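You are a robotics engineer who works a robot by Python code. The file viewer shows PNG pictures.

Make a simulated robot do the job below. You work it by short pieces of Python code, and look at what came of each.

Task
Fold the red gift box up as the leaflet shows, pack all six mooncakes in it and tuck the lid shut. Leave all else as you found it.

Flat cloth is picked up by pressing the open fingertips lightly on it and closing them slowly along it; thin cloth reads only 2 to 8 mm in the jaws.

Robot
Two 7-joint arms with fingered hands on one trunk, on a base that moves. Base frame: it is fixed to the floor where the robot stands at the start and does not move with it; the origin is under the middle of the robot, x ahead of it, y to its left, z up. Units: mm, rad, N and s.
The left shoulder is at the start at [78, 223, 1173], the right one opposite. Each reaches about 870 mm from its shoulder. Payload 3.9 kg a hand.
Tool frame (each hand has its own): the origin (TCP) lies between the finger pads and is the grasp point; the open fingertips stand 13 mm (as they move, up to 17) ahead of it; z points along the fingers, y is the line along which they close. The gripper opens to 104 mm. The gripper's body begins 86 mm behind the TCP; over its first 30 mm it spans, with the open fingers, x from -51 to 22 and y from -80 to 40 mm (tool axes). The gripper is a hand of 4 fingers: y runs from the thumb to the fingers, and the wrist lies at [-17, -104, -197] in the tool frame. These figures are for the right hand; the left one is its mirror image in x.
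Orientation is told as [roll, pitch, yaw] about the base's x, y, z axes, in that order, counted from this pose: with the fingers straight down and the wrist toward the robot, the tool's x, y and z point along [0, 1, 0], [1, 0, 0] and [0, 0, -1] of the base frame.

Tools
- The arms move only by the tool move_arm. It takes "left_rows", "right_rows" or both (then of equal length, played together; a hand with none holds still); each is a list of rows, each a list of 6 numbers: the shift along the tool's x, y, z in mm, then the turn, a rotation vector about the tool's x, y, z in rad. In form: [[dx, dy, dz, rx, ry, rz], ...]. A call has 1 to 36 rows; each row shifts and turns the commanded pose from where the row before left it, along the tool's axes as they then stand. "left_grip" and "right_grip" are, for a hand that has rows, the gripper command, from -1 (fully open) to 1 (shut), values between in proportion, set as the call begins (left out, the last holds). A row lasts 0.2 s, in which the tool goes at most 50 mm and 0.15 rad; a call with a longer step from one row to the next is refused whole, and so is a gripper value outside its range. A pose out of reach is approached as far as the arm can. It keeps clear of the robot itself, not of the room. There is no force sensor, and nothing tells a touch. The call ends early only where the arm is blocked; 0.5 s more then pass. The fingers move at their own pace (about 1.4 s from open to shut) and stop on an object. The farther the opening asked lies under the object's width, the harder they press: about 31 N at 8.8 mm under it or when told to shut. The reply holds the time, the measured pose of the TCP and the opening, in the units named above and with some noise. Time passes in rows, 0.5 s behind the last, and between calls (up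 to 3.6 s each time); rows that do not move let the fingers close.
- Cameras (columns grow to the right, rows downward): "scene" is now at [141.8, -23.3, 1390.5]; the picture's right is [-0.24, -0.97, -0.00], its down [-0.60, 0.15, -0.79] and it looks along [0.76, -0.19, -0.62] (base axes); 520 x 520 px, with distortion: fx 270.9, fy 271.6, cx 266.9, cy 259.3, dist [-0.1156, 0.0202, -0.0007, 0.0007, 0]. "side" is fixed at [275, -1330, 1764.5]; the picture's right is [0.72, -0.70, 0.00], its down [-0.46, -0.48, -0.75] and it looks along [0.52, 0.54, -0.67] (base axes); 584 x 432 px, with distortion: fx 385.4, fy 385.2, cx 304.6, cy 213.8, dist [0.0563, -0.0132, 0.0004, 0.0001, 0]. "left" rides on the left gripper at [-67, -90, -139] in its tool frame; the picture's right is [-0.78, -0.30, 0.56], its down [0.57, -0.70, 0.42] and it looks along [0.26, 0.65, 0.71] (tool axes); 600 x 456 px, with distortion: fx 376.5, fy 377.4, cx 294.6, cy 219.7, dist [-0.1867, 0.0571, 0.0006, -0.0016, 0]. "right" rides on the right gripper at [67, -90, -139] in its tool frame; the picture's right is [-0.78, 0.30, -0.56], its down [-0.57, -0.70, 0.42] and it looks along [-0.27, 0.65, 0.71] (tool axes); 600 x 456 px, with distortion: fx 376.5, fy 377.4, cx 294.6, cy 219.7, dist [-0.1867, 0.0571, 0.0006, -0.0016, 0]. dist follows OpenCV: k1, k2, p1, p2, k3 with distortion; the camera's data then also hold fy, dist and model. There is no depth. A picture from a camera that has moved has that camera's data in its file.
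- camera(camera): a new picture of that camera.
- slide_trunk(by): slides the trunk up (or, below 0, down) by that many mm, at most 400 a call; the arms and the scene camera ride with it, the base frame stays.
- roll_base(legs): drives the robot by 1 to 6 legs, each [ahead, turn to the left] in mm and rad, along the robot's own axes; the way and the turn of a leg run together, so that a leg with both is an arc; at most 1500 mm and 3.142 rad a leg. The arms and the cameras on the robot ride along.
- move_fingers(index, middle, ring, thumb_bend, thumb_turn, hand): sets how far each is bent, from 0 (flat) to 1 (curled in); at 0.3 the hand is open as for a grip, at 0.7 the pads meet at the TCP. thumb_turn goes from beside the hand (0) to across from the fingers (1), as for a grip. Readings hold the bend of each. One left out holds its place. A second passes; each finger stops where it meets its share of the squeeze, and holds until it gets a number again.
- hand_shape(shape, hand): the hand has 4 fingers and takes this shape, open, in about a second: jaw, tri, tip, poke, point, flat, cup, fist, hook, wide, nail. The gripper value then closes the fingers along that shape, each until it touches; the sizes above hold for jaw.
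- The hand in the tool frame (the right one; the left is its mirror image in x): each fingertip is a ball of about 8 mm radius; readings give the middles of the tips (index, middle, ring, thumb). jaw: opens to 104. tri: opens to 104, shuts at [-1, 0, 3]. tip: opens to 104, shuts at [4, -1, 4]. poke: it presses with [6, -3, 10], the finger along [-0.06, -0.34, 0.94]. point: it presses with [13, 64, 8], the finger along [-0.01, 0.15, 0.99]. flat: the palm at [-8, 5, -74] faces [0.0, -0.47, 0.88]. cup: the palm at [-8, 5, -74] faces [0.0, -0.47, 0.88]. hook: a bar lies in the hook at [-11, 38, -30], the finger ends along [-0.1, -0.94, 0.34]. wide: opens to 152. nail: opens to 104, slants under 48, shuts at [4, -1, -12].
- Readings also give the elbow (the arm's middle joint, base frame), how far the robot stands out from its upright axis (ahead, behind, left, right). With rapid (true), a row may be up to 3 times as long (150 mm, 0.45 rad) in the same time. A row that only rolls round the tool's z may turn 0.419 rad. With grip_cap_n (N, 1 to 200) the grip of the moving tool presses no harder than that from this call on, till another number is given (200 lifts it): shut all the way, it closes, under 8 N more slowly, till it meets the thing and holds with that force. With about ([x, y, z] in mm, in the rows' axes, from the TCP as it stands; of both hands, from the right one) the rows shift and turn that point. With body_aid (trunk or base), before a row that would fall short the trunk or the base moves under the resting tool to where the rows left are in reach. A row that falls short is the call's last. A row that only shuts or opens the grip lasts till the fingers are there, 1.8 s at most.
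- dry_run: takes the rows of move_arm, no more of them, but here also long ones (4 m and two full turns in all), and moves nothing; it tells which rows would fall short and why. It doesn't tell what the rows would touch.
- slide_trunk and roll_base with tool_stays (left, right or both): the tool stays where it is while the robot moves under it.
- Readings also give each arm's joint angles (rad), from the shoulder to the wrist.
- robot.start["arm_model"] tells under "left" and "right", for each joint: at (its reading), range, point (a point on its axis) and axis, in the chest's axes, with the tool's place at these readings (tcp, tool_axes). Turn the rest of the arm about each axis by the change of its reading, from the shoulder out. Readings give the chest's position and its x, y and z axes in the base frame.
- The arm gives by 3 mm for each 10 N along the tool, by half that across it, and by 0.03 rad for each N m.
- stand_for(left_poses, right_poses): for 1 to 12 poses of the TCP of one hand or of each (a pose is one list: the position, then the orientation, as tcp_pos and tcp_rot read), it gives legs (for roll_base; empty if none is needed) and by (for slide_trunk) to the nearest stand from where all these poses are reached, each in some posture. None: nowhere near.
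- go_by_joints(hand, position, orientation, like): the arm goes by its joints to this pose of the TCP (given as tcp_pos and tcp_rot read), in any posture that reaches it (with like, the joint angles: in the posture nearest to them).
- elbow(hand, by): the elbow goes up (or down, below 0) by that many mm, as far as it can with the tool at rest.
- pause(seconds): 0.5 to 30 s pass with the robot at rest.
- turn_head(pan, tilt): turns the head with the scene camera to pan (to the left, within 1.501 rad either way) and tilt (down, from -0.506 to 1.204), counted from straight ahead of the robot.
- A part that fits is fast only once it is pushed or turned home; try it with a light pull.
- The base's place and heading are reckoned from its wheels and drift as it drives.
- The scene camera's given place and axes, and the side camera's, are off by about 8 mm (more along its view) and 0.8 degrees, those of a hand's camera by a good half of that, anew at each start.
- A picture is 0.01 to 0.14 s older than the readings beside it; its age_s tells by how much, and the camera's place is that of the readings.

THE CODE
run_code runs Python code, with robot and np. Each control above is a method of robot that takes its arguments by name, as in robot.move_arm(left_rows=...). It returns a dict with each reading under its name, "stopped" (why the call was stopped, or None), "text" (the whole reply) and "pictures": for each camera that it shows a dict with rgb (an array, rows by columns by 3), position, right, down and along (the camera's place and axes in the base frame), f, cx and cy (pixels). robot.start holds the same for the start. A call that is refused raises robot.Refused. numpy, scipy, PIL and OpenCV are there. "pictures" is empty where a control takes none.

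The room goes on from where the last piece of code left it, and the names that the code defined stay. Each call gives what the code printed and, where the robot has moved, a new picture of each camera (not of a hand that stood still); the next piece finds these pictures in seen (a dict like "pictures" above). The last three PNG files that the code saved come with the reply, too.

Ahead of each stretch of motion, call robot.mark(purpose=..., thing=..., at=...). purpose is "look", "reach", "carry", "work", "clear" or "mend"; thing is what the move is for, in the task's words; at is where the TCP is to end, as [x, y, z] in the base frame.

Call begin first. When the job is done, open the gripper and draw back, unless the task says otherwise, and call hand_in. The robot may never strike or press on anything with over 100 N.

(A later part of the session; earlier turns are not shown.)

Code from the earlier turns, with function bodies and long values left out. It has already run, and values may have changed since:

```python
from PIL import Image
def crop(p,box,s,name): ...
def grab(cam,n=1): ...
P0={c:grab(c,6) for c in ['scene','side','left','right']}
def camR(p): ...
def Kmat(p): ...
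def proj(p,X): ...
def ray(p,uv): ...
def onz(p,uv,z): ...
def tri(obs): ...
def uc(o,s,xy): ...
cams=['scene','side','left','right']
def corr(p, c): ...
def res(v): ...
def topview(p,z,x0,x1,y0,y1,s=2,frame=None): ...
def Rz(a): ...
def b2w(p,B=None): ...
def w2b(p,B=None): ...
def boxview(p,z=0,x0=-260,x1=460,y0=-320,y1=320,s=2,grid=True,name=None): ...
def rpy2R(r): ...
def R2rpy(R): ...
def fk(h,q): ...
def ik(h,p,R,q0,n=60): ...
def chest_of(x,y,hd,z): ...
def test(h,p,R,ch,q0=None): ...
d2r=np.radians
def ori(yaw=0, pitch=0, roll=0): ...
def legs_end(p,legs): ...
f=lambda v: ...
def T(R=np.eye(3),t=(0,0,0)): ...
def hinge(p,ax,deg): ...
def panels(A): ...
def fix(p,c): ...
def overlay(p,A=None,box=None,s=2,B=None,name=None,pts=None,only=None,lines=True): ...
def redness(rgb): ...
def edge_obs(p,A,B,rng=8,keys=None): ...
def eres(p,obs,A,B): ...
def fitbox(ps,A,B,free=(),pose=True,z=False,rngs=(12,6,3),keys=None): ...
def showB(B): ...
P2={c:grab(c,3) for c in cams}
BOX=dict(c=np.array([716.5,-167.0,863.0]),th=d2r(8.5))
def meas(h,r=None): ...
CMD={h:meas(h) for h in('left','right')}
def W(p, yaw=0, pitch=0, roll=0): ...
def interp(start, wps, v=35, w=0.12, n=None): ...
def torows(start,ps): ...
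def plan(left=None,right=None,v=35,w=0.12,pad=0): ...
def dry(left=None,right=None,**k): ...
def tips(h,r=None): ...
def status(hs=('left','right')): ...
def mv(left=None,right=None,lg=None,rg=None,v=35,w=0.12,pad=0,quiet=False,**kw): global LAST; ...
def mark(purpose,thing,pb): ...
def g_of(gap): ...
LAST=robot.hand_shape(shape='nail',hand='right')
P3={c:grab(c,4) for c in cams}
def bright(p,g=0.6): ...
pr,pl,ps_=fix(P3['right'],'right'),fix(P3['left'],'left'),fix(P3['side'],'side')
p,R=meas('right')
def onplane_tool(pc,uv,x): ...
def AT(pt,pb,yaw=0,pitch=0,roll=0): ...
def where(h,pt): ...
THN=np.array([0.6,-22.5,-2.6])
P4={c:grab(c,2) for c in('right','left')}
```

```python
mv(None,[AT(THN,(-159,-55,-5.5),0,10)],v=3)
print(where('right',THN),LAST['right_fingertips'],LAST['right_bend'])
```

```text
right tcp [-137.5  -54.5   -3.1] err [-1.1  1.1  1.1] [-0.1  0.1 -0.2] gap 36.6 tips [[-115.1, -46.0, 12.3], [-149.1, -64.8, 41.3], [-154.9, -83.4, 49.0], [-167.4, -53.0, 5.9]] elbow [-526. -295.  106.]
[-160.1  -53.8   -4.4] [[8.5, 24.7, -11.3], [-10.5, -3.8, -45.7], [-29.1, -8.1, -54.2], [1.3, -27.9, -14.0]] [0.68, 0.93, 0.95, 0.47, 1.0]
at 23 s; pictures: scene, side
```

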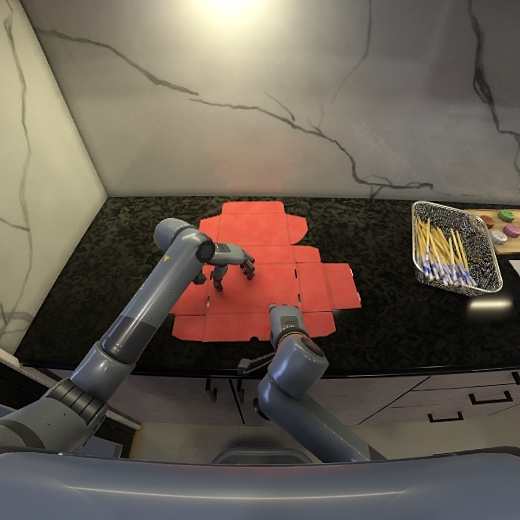

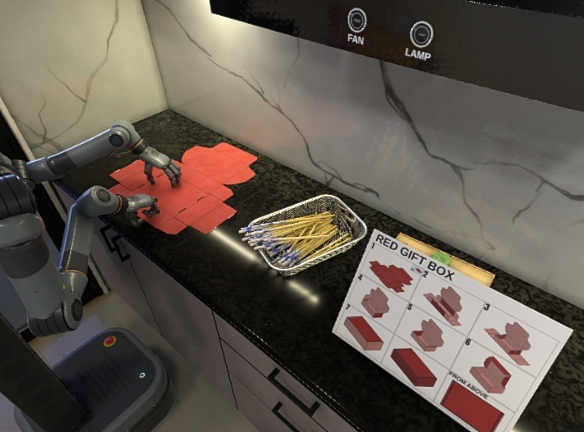

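```python
mark("work","red gift box: fold up the front wall",(-120,-55,20))
mv(None,[AT(THN,(-144,-55,-4.5),0,10)],v=4)
print(where('right',THN),LAST['right_fingertips'],LAST['right_bend'])
P4={c:grab(c,1) for c in('right',)}
overlay(bright(fix(P4['right'],'right')),box=(150,150,450,440),s=3.5,pts=b2w(np.r_[tips('right'),[where('right',THN)]]),name='a.png')
mv(None,[AT(THN,(-143.5,-55,2),0,10),AT(THN,(-142,-55,12),0,10)],v=4)
print(where('right',THN),LAST['right_fingertips'],LAST['right_bend'])
P4={c:grab(c,1) for c in('right',)}
overlay(bright(fix(P4['right'],'right')),box=(150,150,450,440),s=3.5,pts=b2w(np.r_[tips('right'),[where('right',THN)]]),name='b.png')
```

```text
right tcp [-123.6  -55.8   -1.1] err [-2.2 -0.2  2.1] [-0.1  0.3 -0.2] gap 37.1 tips [[-101.2, -47.4, 14.2], [-135.1, -66.2, 43.3], [-140.9, -84.8, 51.0], [-154.5, -55.7, 7.3]] elbow [-516. -286.  107.]
[-146.3  -55.1   -2.3] [[8.5, 24.7, -11.3], [-10.5, -3.8, -45.7], [-29.1, -8.1, -54.2], [0.0, -29.0, -13.5]] [0.68, 0.93, 0.95, 0.44, 1.0]
right tcp [-118.5  -54.6   14.1] err [0.9 1.  0.8] [-0.1  0.  -0.2] gap 35.2 tips [[-96.1, -46.2, 29.5], [-130.2, -65.0, 58.5], [-136.0, -83.6, 66.1], [-146.4, -54.4, 22.6]] elbow [-512. -285.  104.]
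[-141.1  -53.9   12.8] [[8.5, 24.7, -11.3], [-10.5, -3.8, -45.7], [-29.1, -8.1, -54.2], [0.1, -26.0, -13.2]] [0.68, 0.93, 0.95, 0.48, 1.0]
at 26 s; pictures: scene, right, side, a.png, b.png
```

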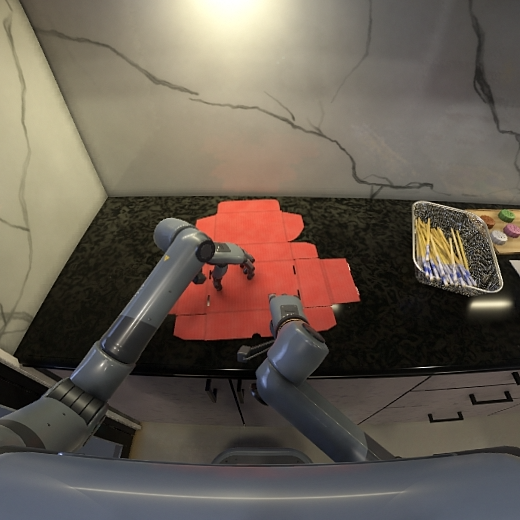

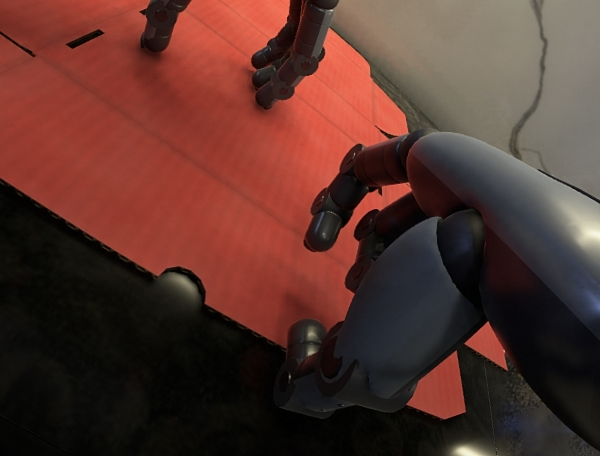

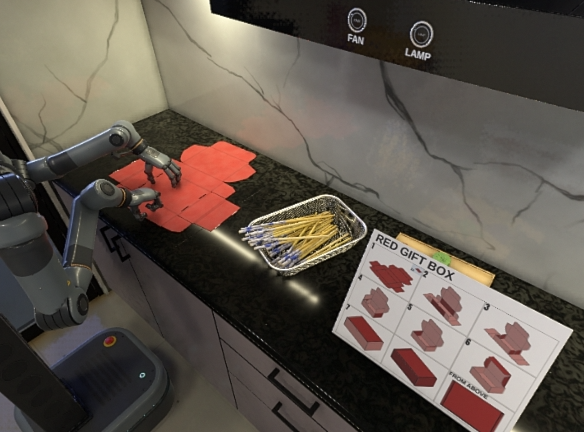

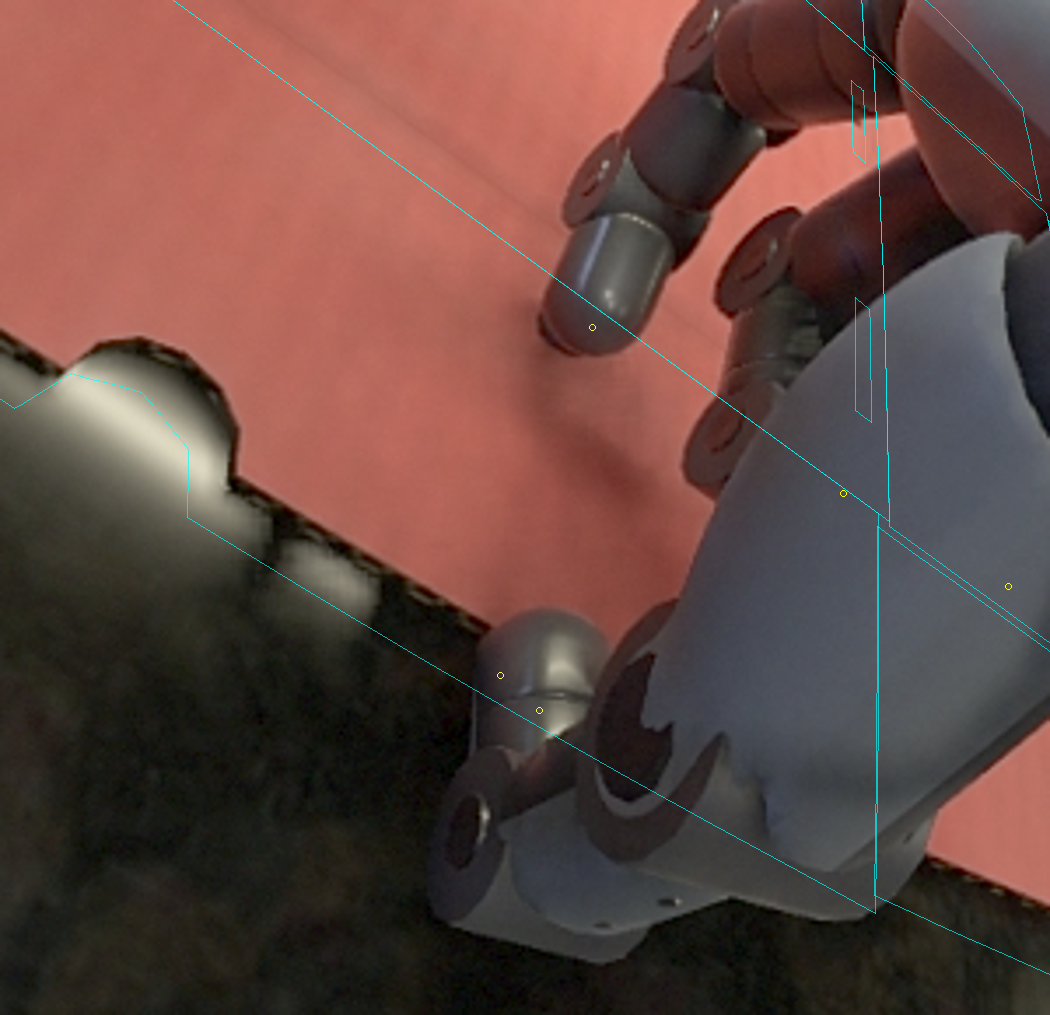

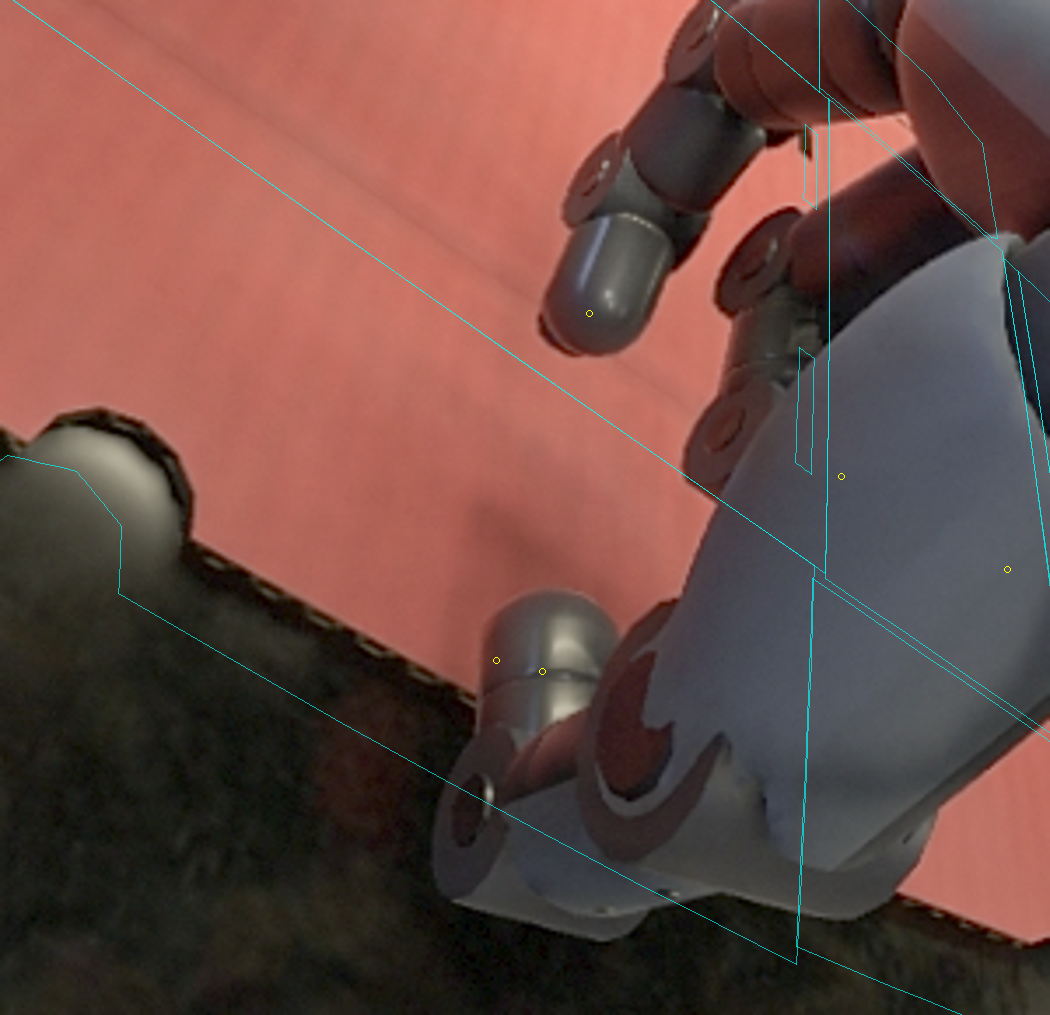

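```python
P5={c:grab(c,2) for c in cams}
for c in cams:
    A,B,info=fitbox([fix(P5[c],c)],{},BOX,z=(c in('left','right')),rngs=(30,20,12,8,5,3) if c in('left','right') else (8,5,3)); print(c,showB(B),info)
A,B,info=fitbox([fix(P5[c],c) for c in('scene','side')],{},BOX,free=['F'],rngs=(8,5,3)); print(A,showB(B),info)
print('edge in old frame at y=-55',w2b(b2w((-151.5,-55,0),B)))
pr=fix(P5['right'],'right'); p,R=meas('right')
overlay(bright(pr),B=B,box=(100,150,450,440),s=3.5,pts=b2w(tips('right')),name='a.png')
# thumb ball centre from picture
print('thumb ball',onplane_tool(pr,uc((150,150),3.5,(552,660)),0.5),LAST['right_fingertips'][3])
print('index ball',onplane_tool(pr,uc((150,150),3.5,(597,300)),8.5),LAST['right_fingertips'][0])
status()
```

```text
scene ([724.7, -164.2, 862.0], 10.98) [(237, 0.35)]
side ([724.3, -165.3, 862.0], 11.38) [(192, 0.32)]
left ([728.3, -216.5, 856.3], 19.12) [(43, 1.22)]
right ([724.2, -206.1, 864.9], 6.05) [(79, 0.59)]
{'F': np.float64(2.322864315943119)} ([723.8, -164.7, 862.0], 11.15) [(240, 0.36), (194, 0.29)]
edge in old frame at y=-55 [-140.4  -59.     0. ]
thumb ball [  0.5 -25.1 -15.2] [0.1, -26.0, -13.2]
index ball [  8.5  26.7 -12.2] [8.5, 24.7, -11.3]
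left tcp [13.7 53.4 13.1] err [ 1.7 -1.6  3.1] [-0.1 -0.1 -0.1] gap 69.1 tips [[24.7, 12.1, 8.9], [44.0, 22.4, 9.5], [64.2, 32.6, 13.3], [-7.4, 91.6, 9.8]] elbow [-336.  292.  137.]
right tcp [-118.5  -54.6   14.1] err [0.9 1.  0.8] [-0.1  0.  -0.2] gap 35.2 tips [[-96.1, -46.2, 29.5], [-130.2, -65.0, 58.5], [-136.0, -83.6, 66.1], [-146.4, -54.4, 22.6]] elbow [-512. -285.  104.]
at 26 s; pictures: a.png
```

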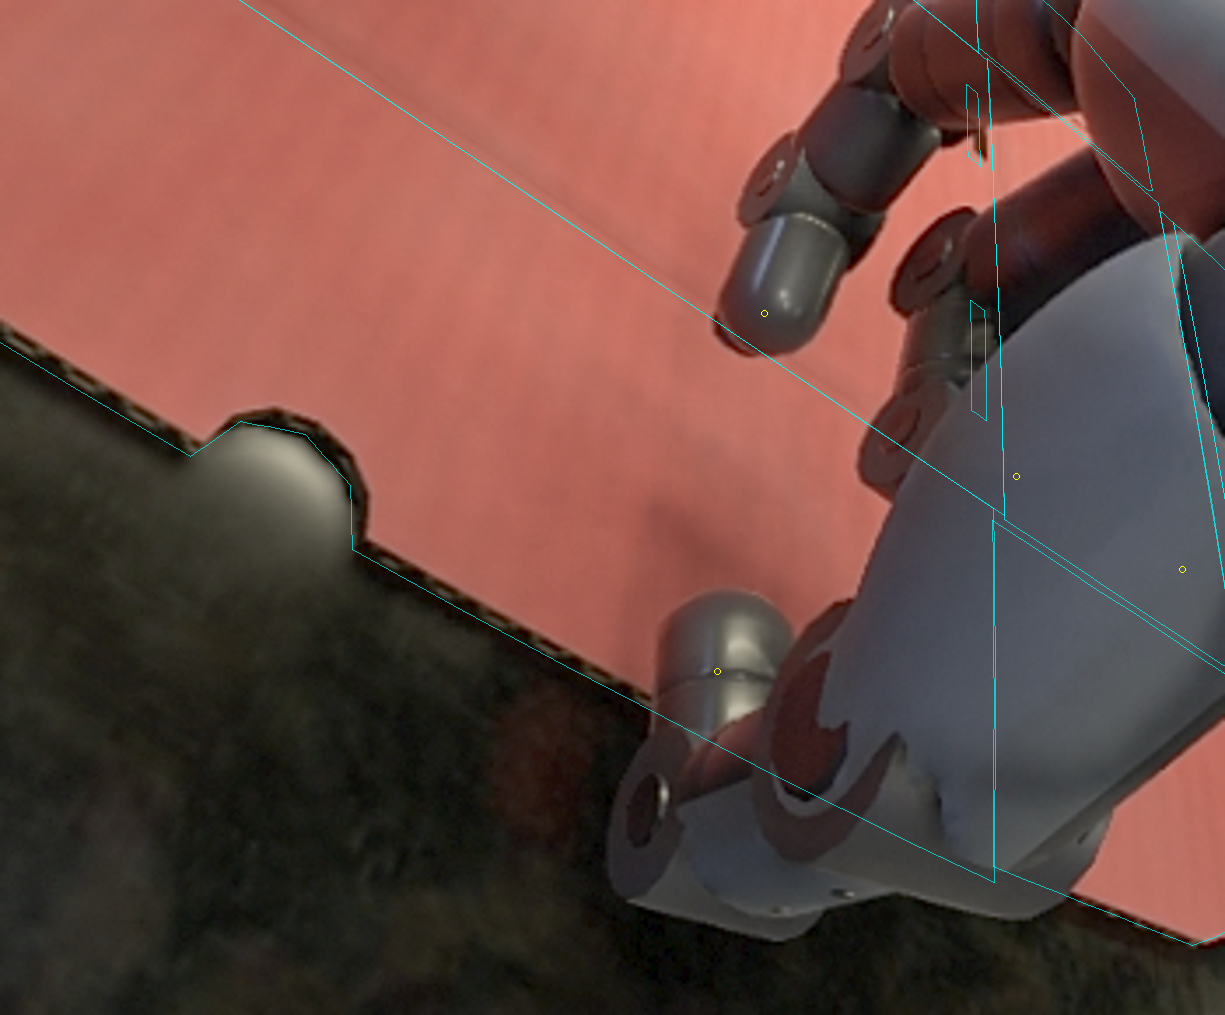

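```python
BOX=B
mark("mend","red gift box: nail under the front wall's edge",(-140,-55,5))
LAST=robot.move_fingers(hand='right',index=0.93); print(LAST['right_fingertips'],LAST['right_bend'])
THC=np.array([0.5,-25.7,-13.5])
lp=(CMD['left'][0]-[0,0,2.5],CMD['left'][1])
mv([lp],[AT(THC,(-166,-50,16),0,-8),AT(THC,(-166,-50,9),0,-8)+(4,)],v=8)
print(LAST['right_fingertips'])
mv(None,[AT(THC,(-166,-50,6),0,-8)],v=3)
print(LAST['right_fingertips'])
```

```text
[[7.7, -6.6, -32.4], [-10.5, -3.8, -45.7], [-29.1, -8.1, -54.2], [0.3, -26.8, -13.4]] [0.86, 0.93, 0.95, 0.47, 1.0]
left tcp [ 7.7 50.1 13. ] err [ 1.9 -2.   5.5] [-0.1 -0.1 -0.1] gap 68.9 tips [[16.8, 8.3, 8.8], [36.6, 17.8, 9.4], [57.2, 27.1, 13.2], [-11.7, 89.2, 9.7]] elbow [-334.  302.  135.]
right tcp [-144.3  -50.4   -8.5] err [-1.9  0.1 -0.6] [-0.1 -0.1  0. ] gap 19.2 tips [[-151.9, -43.1, 37.8], [-141.7, -60.8, 37.3], [-144.8, -79.4, 46.4], [-169.0, -50.1, 8.5]] elbow [-497. -253.  103.]
[[7.2, -13.9, -44.8], [-10.5, -3.8, -45.7], [-29.1, -8.1, -54.2], [0.3, -26.8, -13.4]]
right tcp [-144.3  -50.6  -10. ] err [-1.9 -0.1  0.9] [ 0. -0.  0.] gap 19.2 tips [[-151.9, -43.4, 36.3], [-141.8, -61.1, 35.8], [-144.8, -79.7, 44.8], [-169.0, -50.3, 7.0]] elbow [-497. -253.  103.]
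[[7.2, -13.9, -44.8], [-10.5, -3.8, -45.7], [-29.1, -8.1, -54.2], [0.3, -26.8, -13.4]]
at 29 s; pictures: scene, right, side
```

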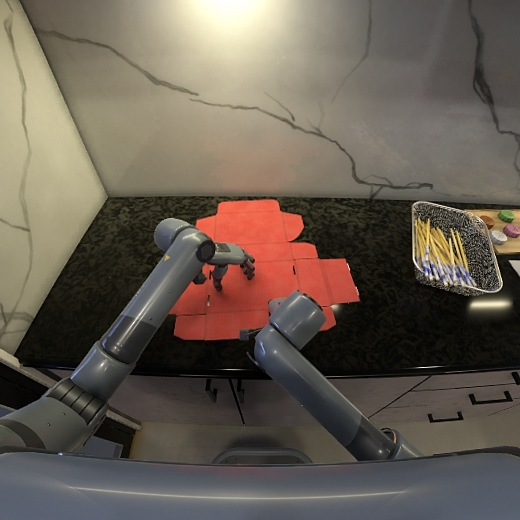

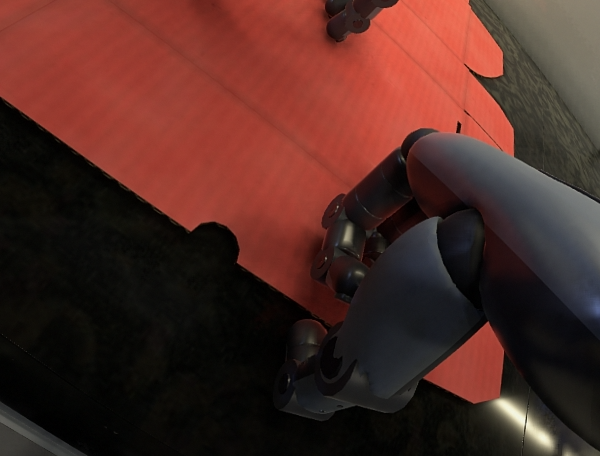

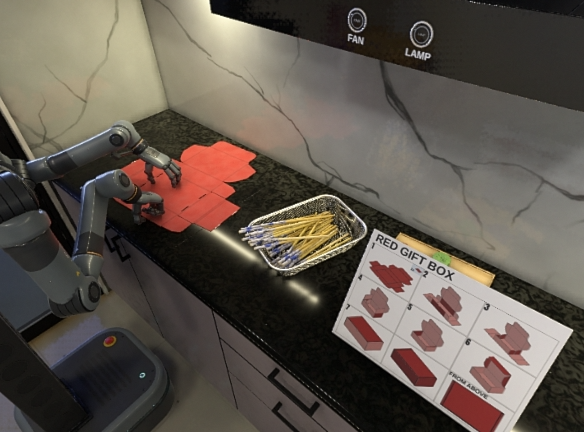

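```python
def snap(name,cam='right',box=(150,150,450,440),s=3.5,**k):
    p=fix(grab(cam,1),cam); overlay(bright(p),box=box,s=s,pts=b2w(tips(cam if cam in('left','right') else 'right')),name=name,**k); return p
mv(None,[AT(THC,(-156,-50,6),0,-8)],v=4); print(LAST['right_fingertips'][3])
snap('a.png')
mv(None,[AT(THC,(-151,-50,6),0,-8)],v=3); print(LAST['right_fingertips'][3])
snap('b.png')
```

```text
right tcp [-134.5  -49.3   -9.4] err [-2.1  1.2  1.5] [-0.  0.  0.] gap 19.2 tips [[-142.0, -42.1, 36.9], [-131.9, -59.8, 36.4], [-134.9, -78.4, 45.4], [-160.8, -48.3, 7.8]] elbow [-487. -249.  102.]
[1.0, -28.5, -13.4]
right tcp [-132.5  -49.8   -9.3] err [-5.   0.7  1.6] [-0.  0.  0.] gap 20.5 tips [[-140.0, -42.6, 37.0], [-129.8, -60.3, 36.5], [-132.9, -78.9, 45.5], [-159.7, -48.9, 7.4]] elbow [-484. -251.  103.]
[0.9, -29.3, -12.7]
at 30 s; pictures: scene, right, side, a.png, b.png
```

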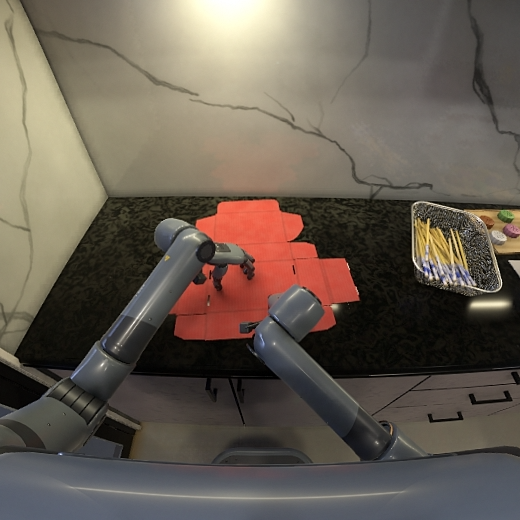

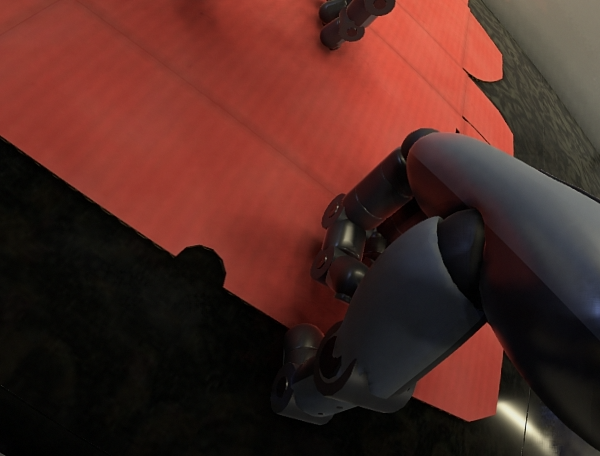

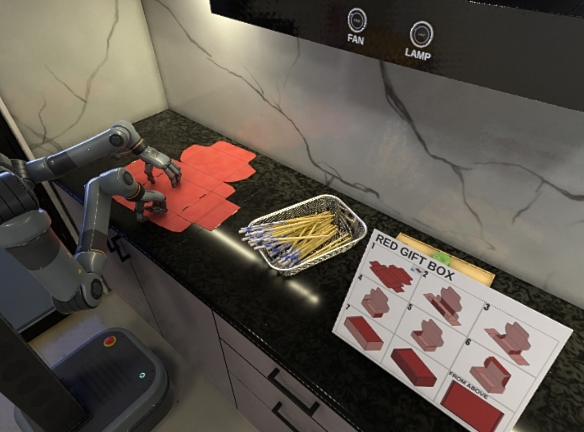

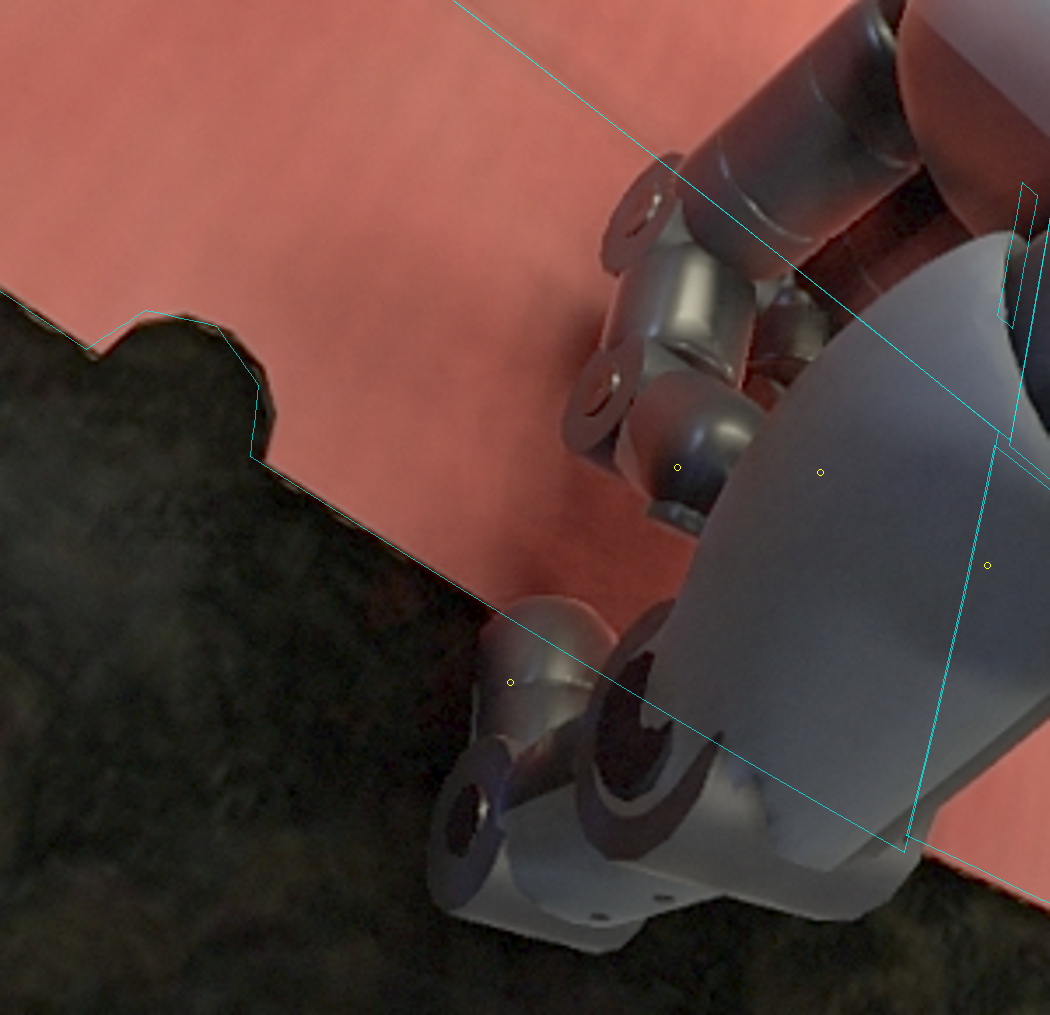

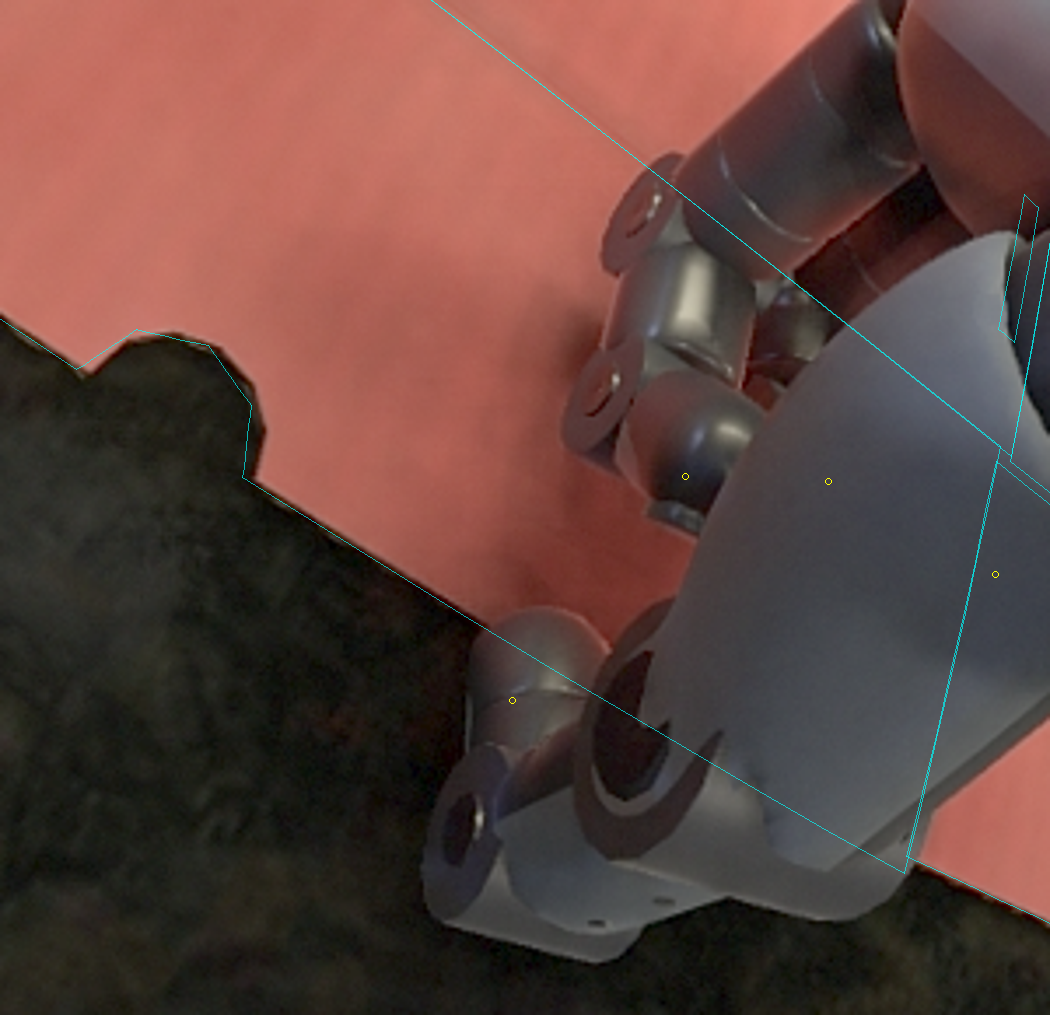

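```python
mark("work","red gift box: fold up the front wall",(-125,-50,10))
mv(None,[AT(THC,(-152,-50,12),0,-8),AT(THC,(-151,-50,22),0,-8)],v=3); print(LAST['right_fingertips'][3])
p_=snap('a.png')
```

```text
right tcp [-127.5  -51.5    4.1] err [-0.1 -1.  -1. ] [ 0. -0.  0.] gap 19.3 tips [[-135.1, -44.4, 50.4], [-124.9, -62.0, 49.9], [-128.0, -80.6, 58.9], [-152.3, -51.3, 20.3]] elbow [-478. -248.  102.]
[0.3, -26.8, -12.6]
at 32 s; pictures: scene, right, side, a.png
```

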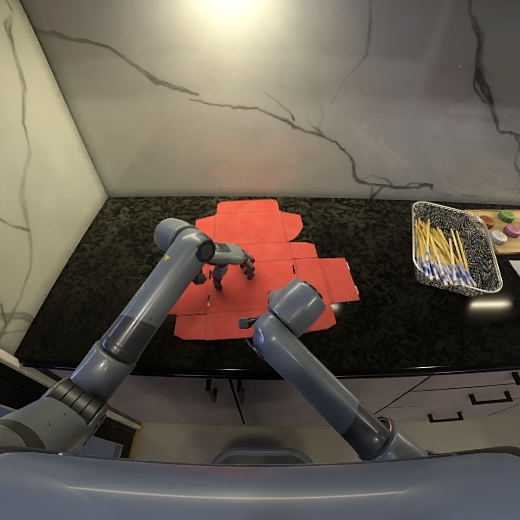

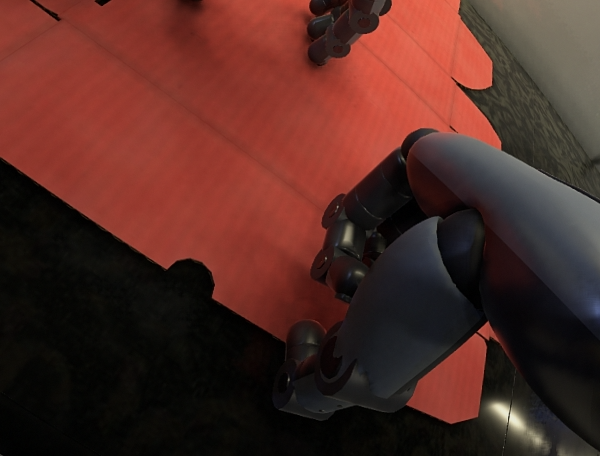

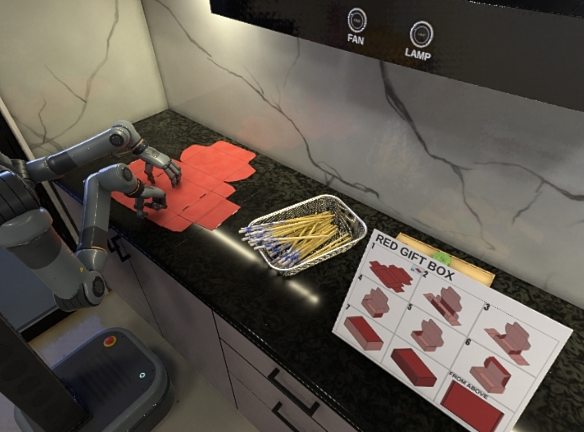

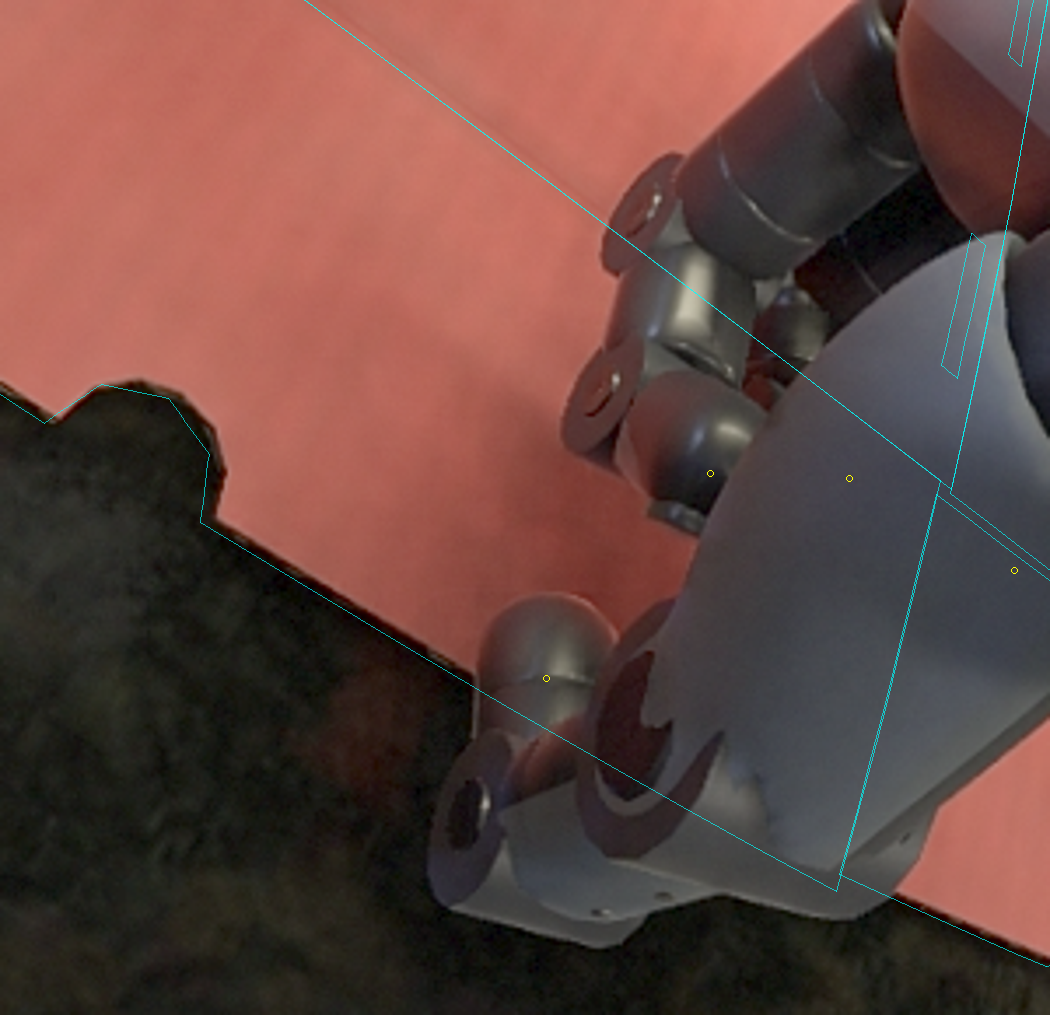

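```python
P6={c:grab(c,3) for c in('scene','side')}
A,B,info=fitbox([fix(P6[c],c) for c in('scene','side')],{},BOX,rngs=(8,5,3)); print(showB(B),info); BOX=B
im1=boxview(bright(fix(P6['scene'],'scene'),0.5),x0=-330,x1=-100,y0=-500,y1=500,s=1.5)
im2=boxview(bright(fix(P6['side'],'side'),0.5),x0=-330,x1=-100,y0=-500,y1=500,s=1.5)
im3=boxview(bright(fix(P2['right'],'right'),0.5),x0=-330,x1=-100,y0=-500,y1=500,s=1.5)
Image.fromarray(np.vstack([np.array(i) for i in(im1,im2,im3)])).save('a.png')
Bsave=BOX; BOX=dict(c=Bsave['c']-[7,1,0],th=Bsave['th'])
im1=boxview(bright(fix(P0['right'],'right'),0.5),x0=-330,x1=-100,y0=-500,y1=500,s=1.5)
im2=boxview(bright(fix(P0['left'],'left'),0.5),x0=-330,x1=-100,y0=-500,y1=500,s=1.5)
BOX=Bsave
Image.fromarray(np.vstack([np.array(i) for i in(im1,im2)])).save('b.png')
```

```text
([726.0, -164.0, 862.0], 11.54) [(227, 0.41), (171, 0.19)]
at 32 s; pictures: a.png, b.png
```

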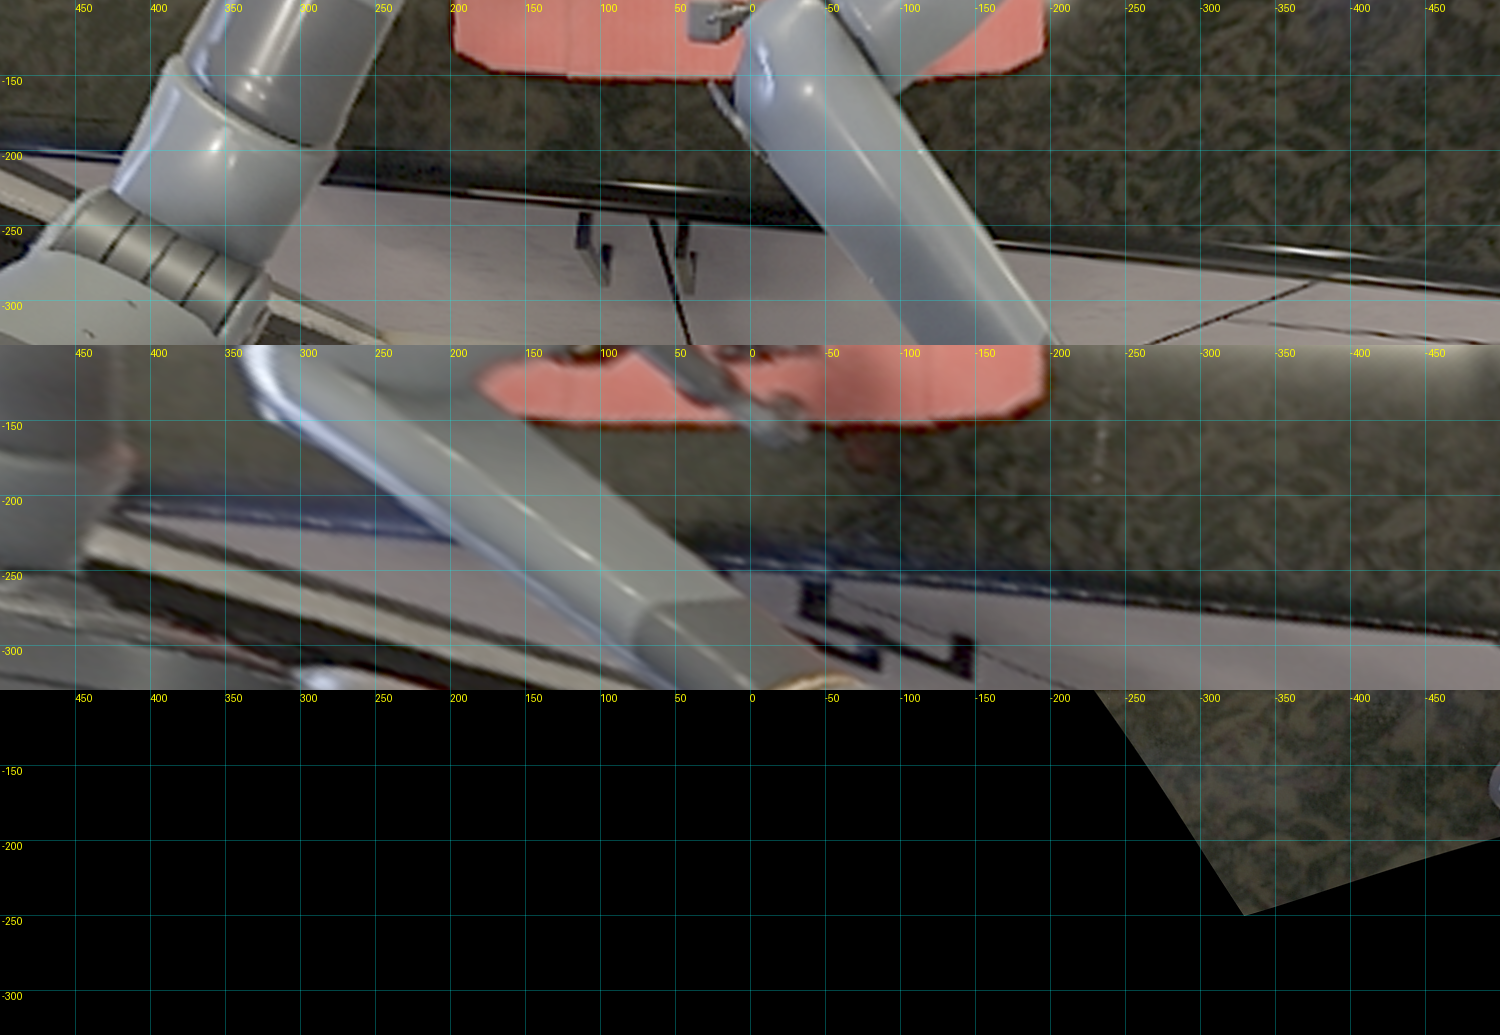

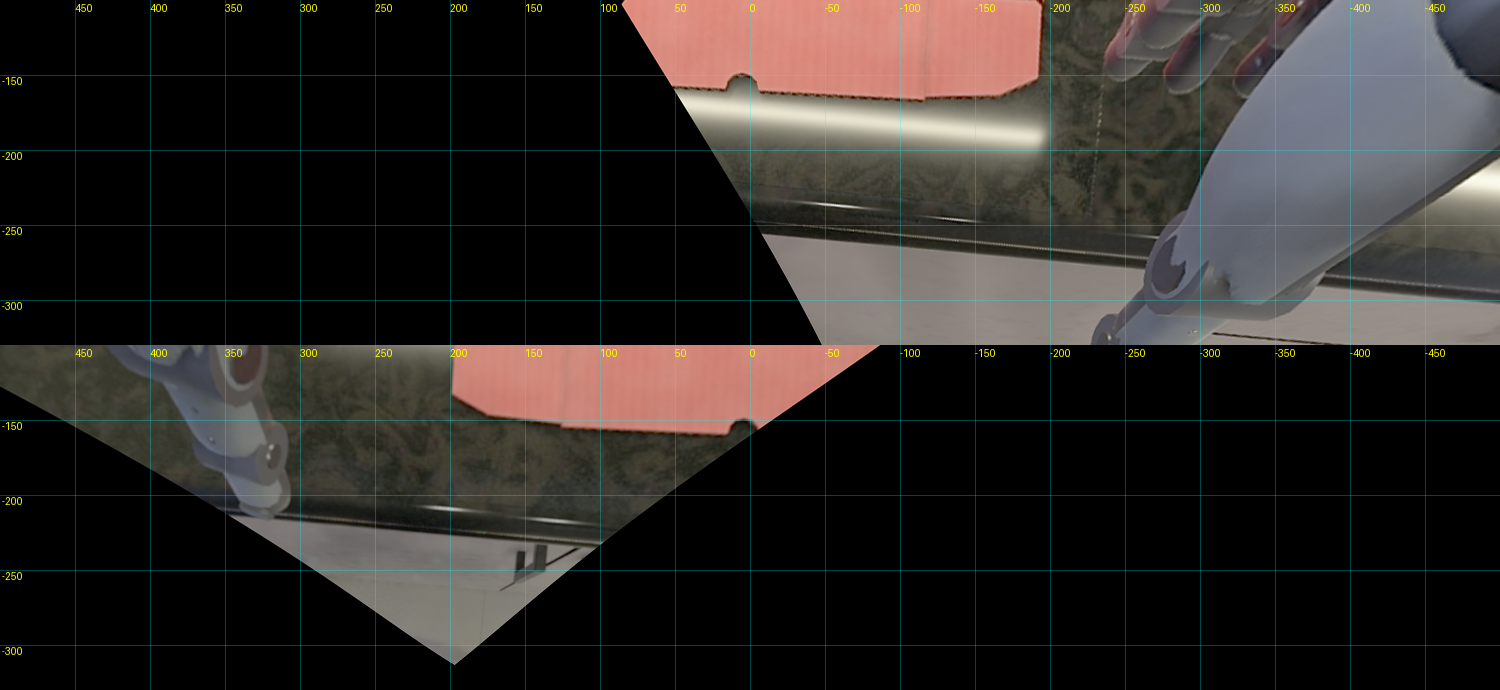

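```python
EDGE=dict(p=b2w((-246,0,0)),th=d2r(6.2))
u=np.array([np.cos(EDGE['th']),np.sin(EDGE['th']),0]); nrm=np.array([-u[1],u[0],0])
def edge_x(y=0):
    a=w2b(EDGE['p']); b=w2b(EDGE['p']+nrm*100); return a[0]+(y-a[1])*(b[0]-a[0])/(b[1]-a[1])
ct=EDGE['p']+45*u; ct=ct-nrm*((ct-np.array([177,-253,862]))@nrm)
print(ct, BOX['c'])
def carry(pose,B0,B1):
    p,R=pose; dR=Rz(B1['th']-B0['th']); return B1['c']+dR@(p-B0['c']),dR@R
B1=dict(c=ct+140*u,th=EDGE['th'])
robot.mark(purpose="carry",thing="red gift box: slide it to the counter's edge",at=[float(x) for x in carry(CMD['left'],BOX,dict(c=ct,th=EDGE['th']))[0]])
lp=(CMD['left'][0]+[0,0,3.5],CMD['left'][1])
mv([lp+(4,),carry(lp,BOX,B1)+(10,)],[AT(THC,(-185,-75,50),-5,10)+(12,)],w=0.06)
P6={c:grab(c,1) for c in('scene','side')}
A,B,info=fitbox([fix(P6[c],c) for c in('scene','side')],{},B1,rngs=(12,8,5,3)); print(showB(B1),showB(B),info)
```

```text
[ 530.4 -214.6  862. ] [ 726. -164.  862.]
left tcp [-53.4  28.3  12.8] err [0.4 0.6 1.8] [-0.3 -0.1 -0.1] gap 69.6 tips [[-48.4, -14.2, 8.7], [-27.1, -7.5, 8.9], [-6.4, 0.5, 13.0], [-68.8, 69.1, 9.4]] elbow [-367.  311.  125.]
right tcp [-157.4  -77.4   40.8] err [ 0.1  0.5 -0.4] [-0.1  0.   0.1] gap 19.3 tips [[-178.1, -68.4, 82.5], [-169.9, -86.8, 85.2], [-177.2, -104.9, 92.8], [-185.8, -74.7, 48.6]] elbow [-557. -287.  110.]
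([669.6, -199.5, 862.0], 6.2) ([663.0, -214.8, 862.0], 11.47) [(175, 1.04), (125, 1.01)]
at 34 s; pictures: scene, right, left, side
```

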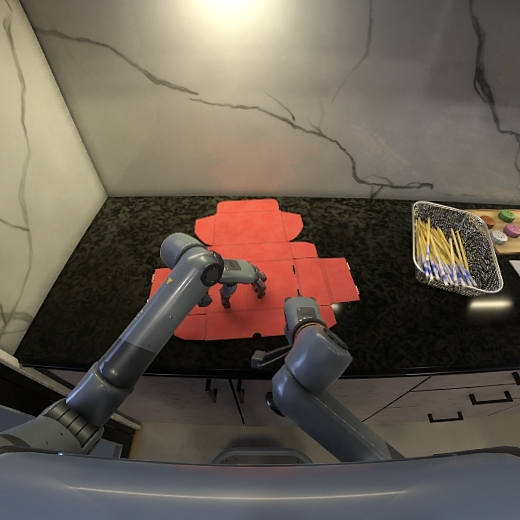

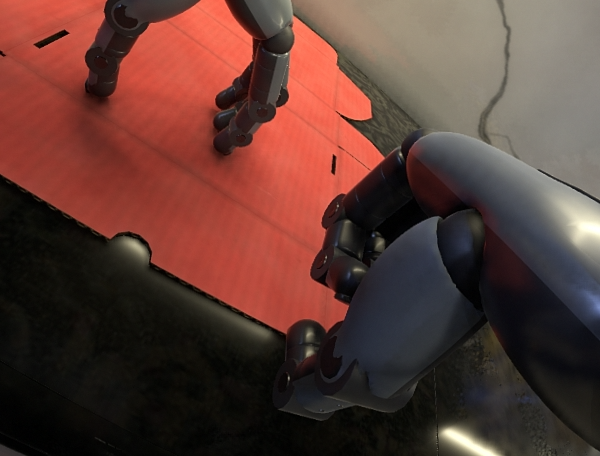

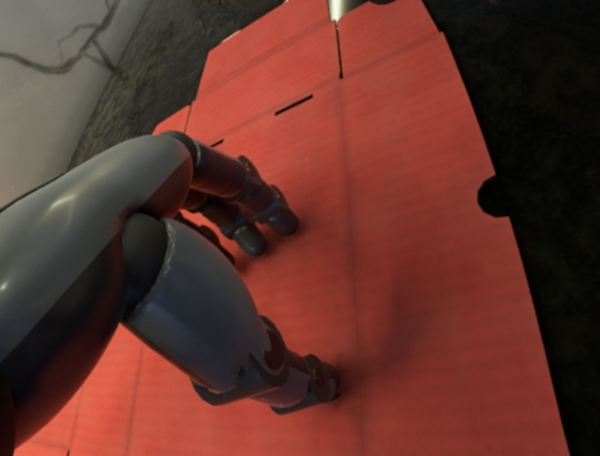

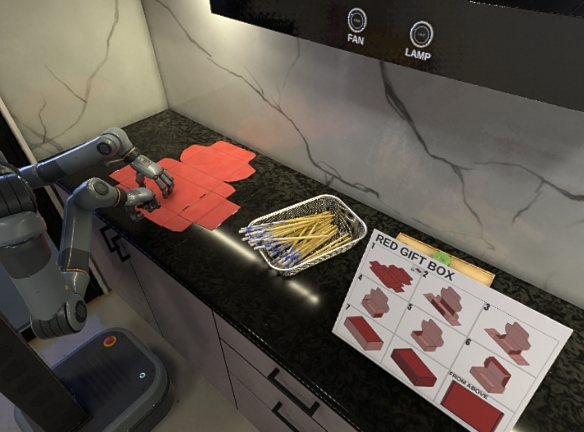

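```python
A,B,info=fitbox([fix(P6[c],c) for c in('scene','side')],{},BOX,rngs=(8,5,3)); print(showB(B),info); BOX=B
mark("mend","red gift box: fingertips behind the side panels, to slide it",(55,-240,15))
LAST=robot.hand_shape(shape='jaw',hand='right')
IL=np.array([-11.1,42.4,4.0]); IR=np.array([11.1,42.4,4.0])
Lw=[W((-40,60,45),-55),AT(IL,(94,228,35),-15,-12),AT(IL,(94,228,12),-15,-12)+(12,)]
Rw=[AT(IR,(-20,-190,60),10,-5),AT(IR,(94,-228,35),15,-12),AT(IR,(94,-228,12),15,-12)+(12,)]
mv(Lw,Rw,rg=g_of(70),v=28)
print(LAST['right_fingertips'],LAST['left_fingertips'])
```

```text
([726.5, -164.0, 862.0], 11.49) [(213, 0.29), (200, 0.2)]
left tcp [ 58.1 246.4  22.2] err [ 0.5 -2.9 -2.5] [-0.   0.3  0.1] gap 69.7 tips [[95.5, 224.2, 9.6], [101.0, 245.9, 9.0], [107.5, 267.7, 13.1], [17.7, 257.3, 28.2]] elbow [-330.  334.  147.]
right tcp [  57.2 -247.3   24.8] err [-0.4  2.   0.1] [ 0.2  0.2 -0. ] gap 69.3 tips [[93.9, -226.0, 12.1], [100.0, -247.1, 11.3], [106.4, -268.2, 14.6], [16.3, -258.4, 31.3]] elbow [-339. -334.  184.]
[[11.0, 42.7, 3.9], [-11.0, 43.3, 4.5], [-33.0, 43.3, 1.0], [-0.2, -42.8, 2.5]] [[-11.8, 43.5, 3.5], [10.6, 43.4, 4.1], [33.4, 43.2, -0.1], [0.2, -42.2, 3.0]]
at 39 s; pictures: scene, right, left, side
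```

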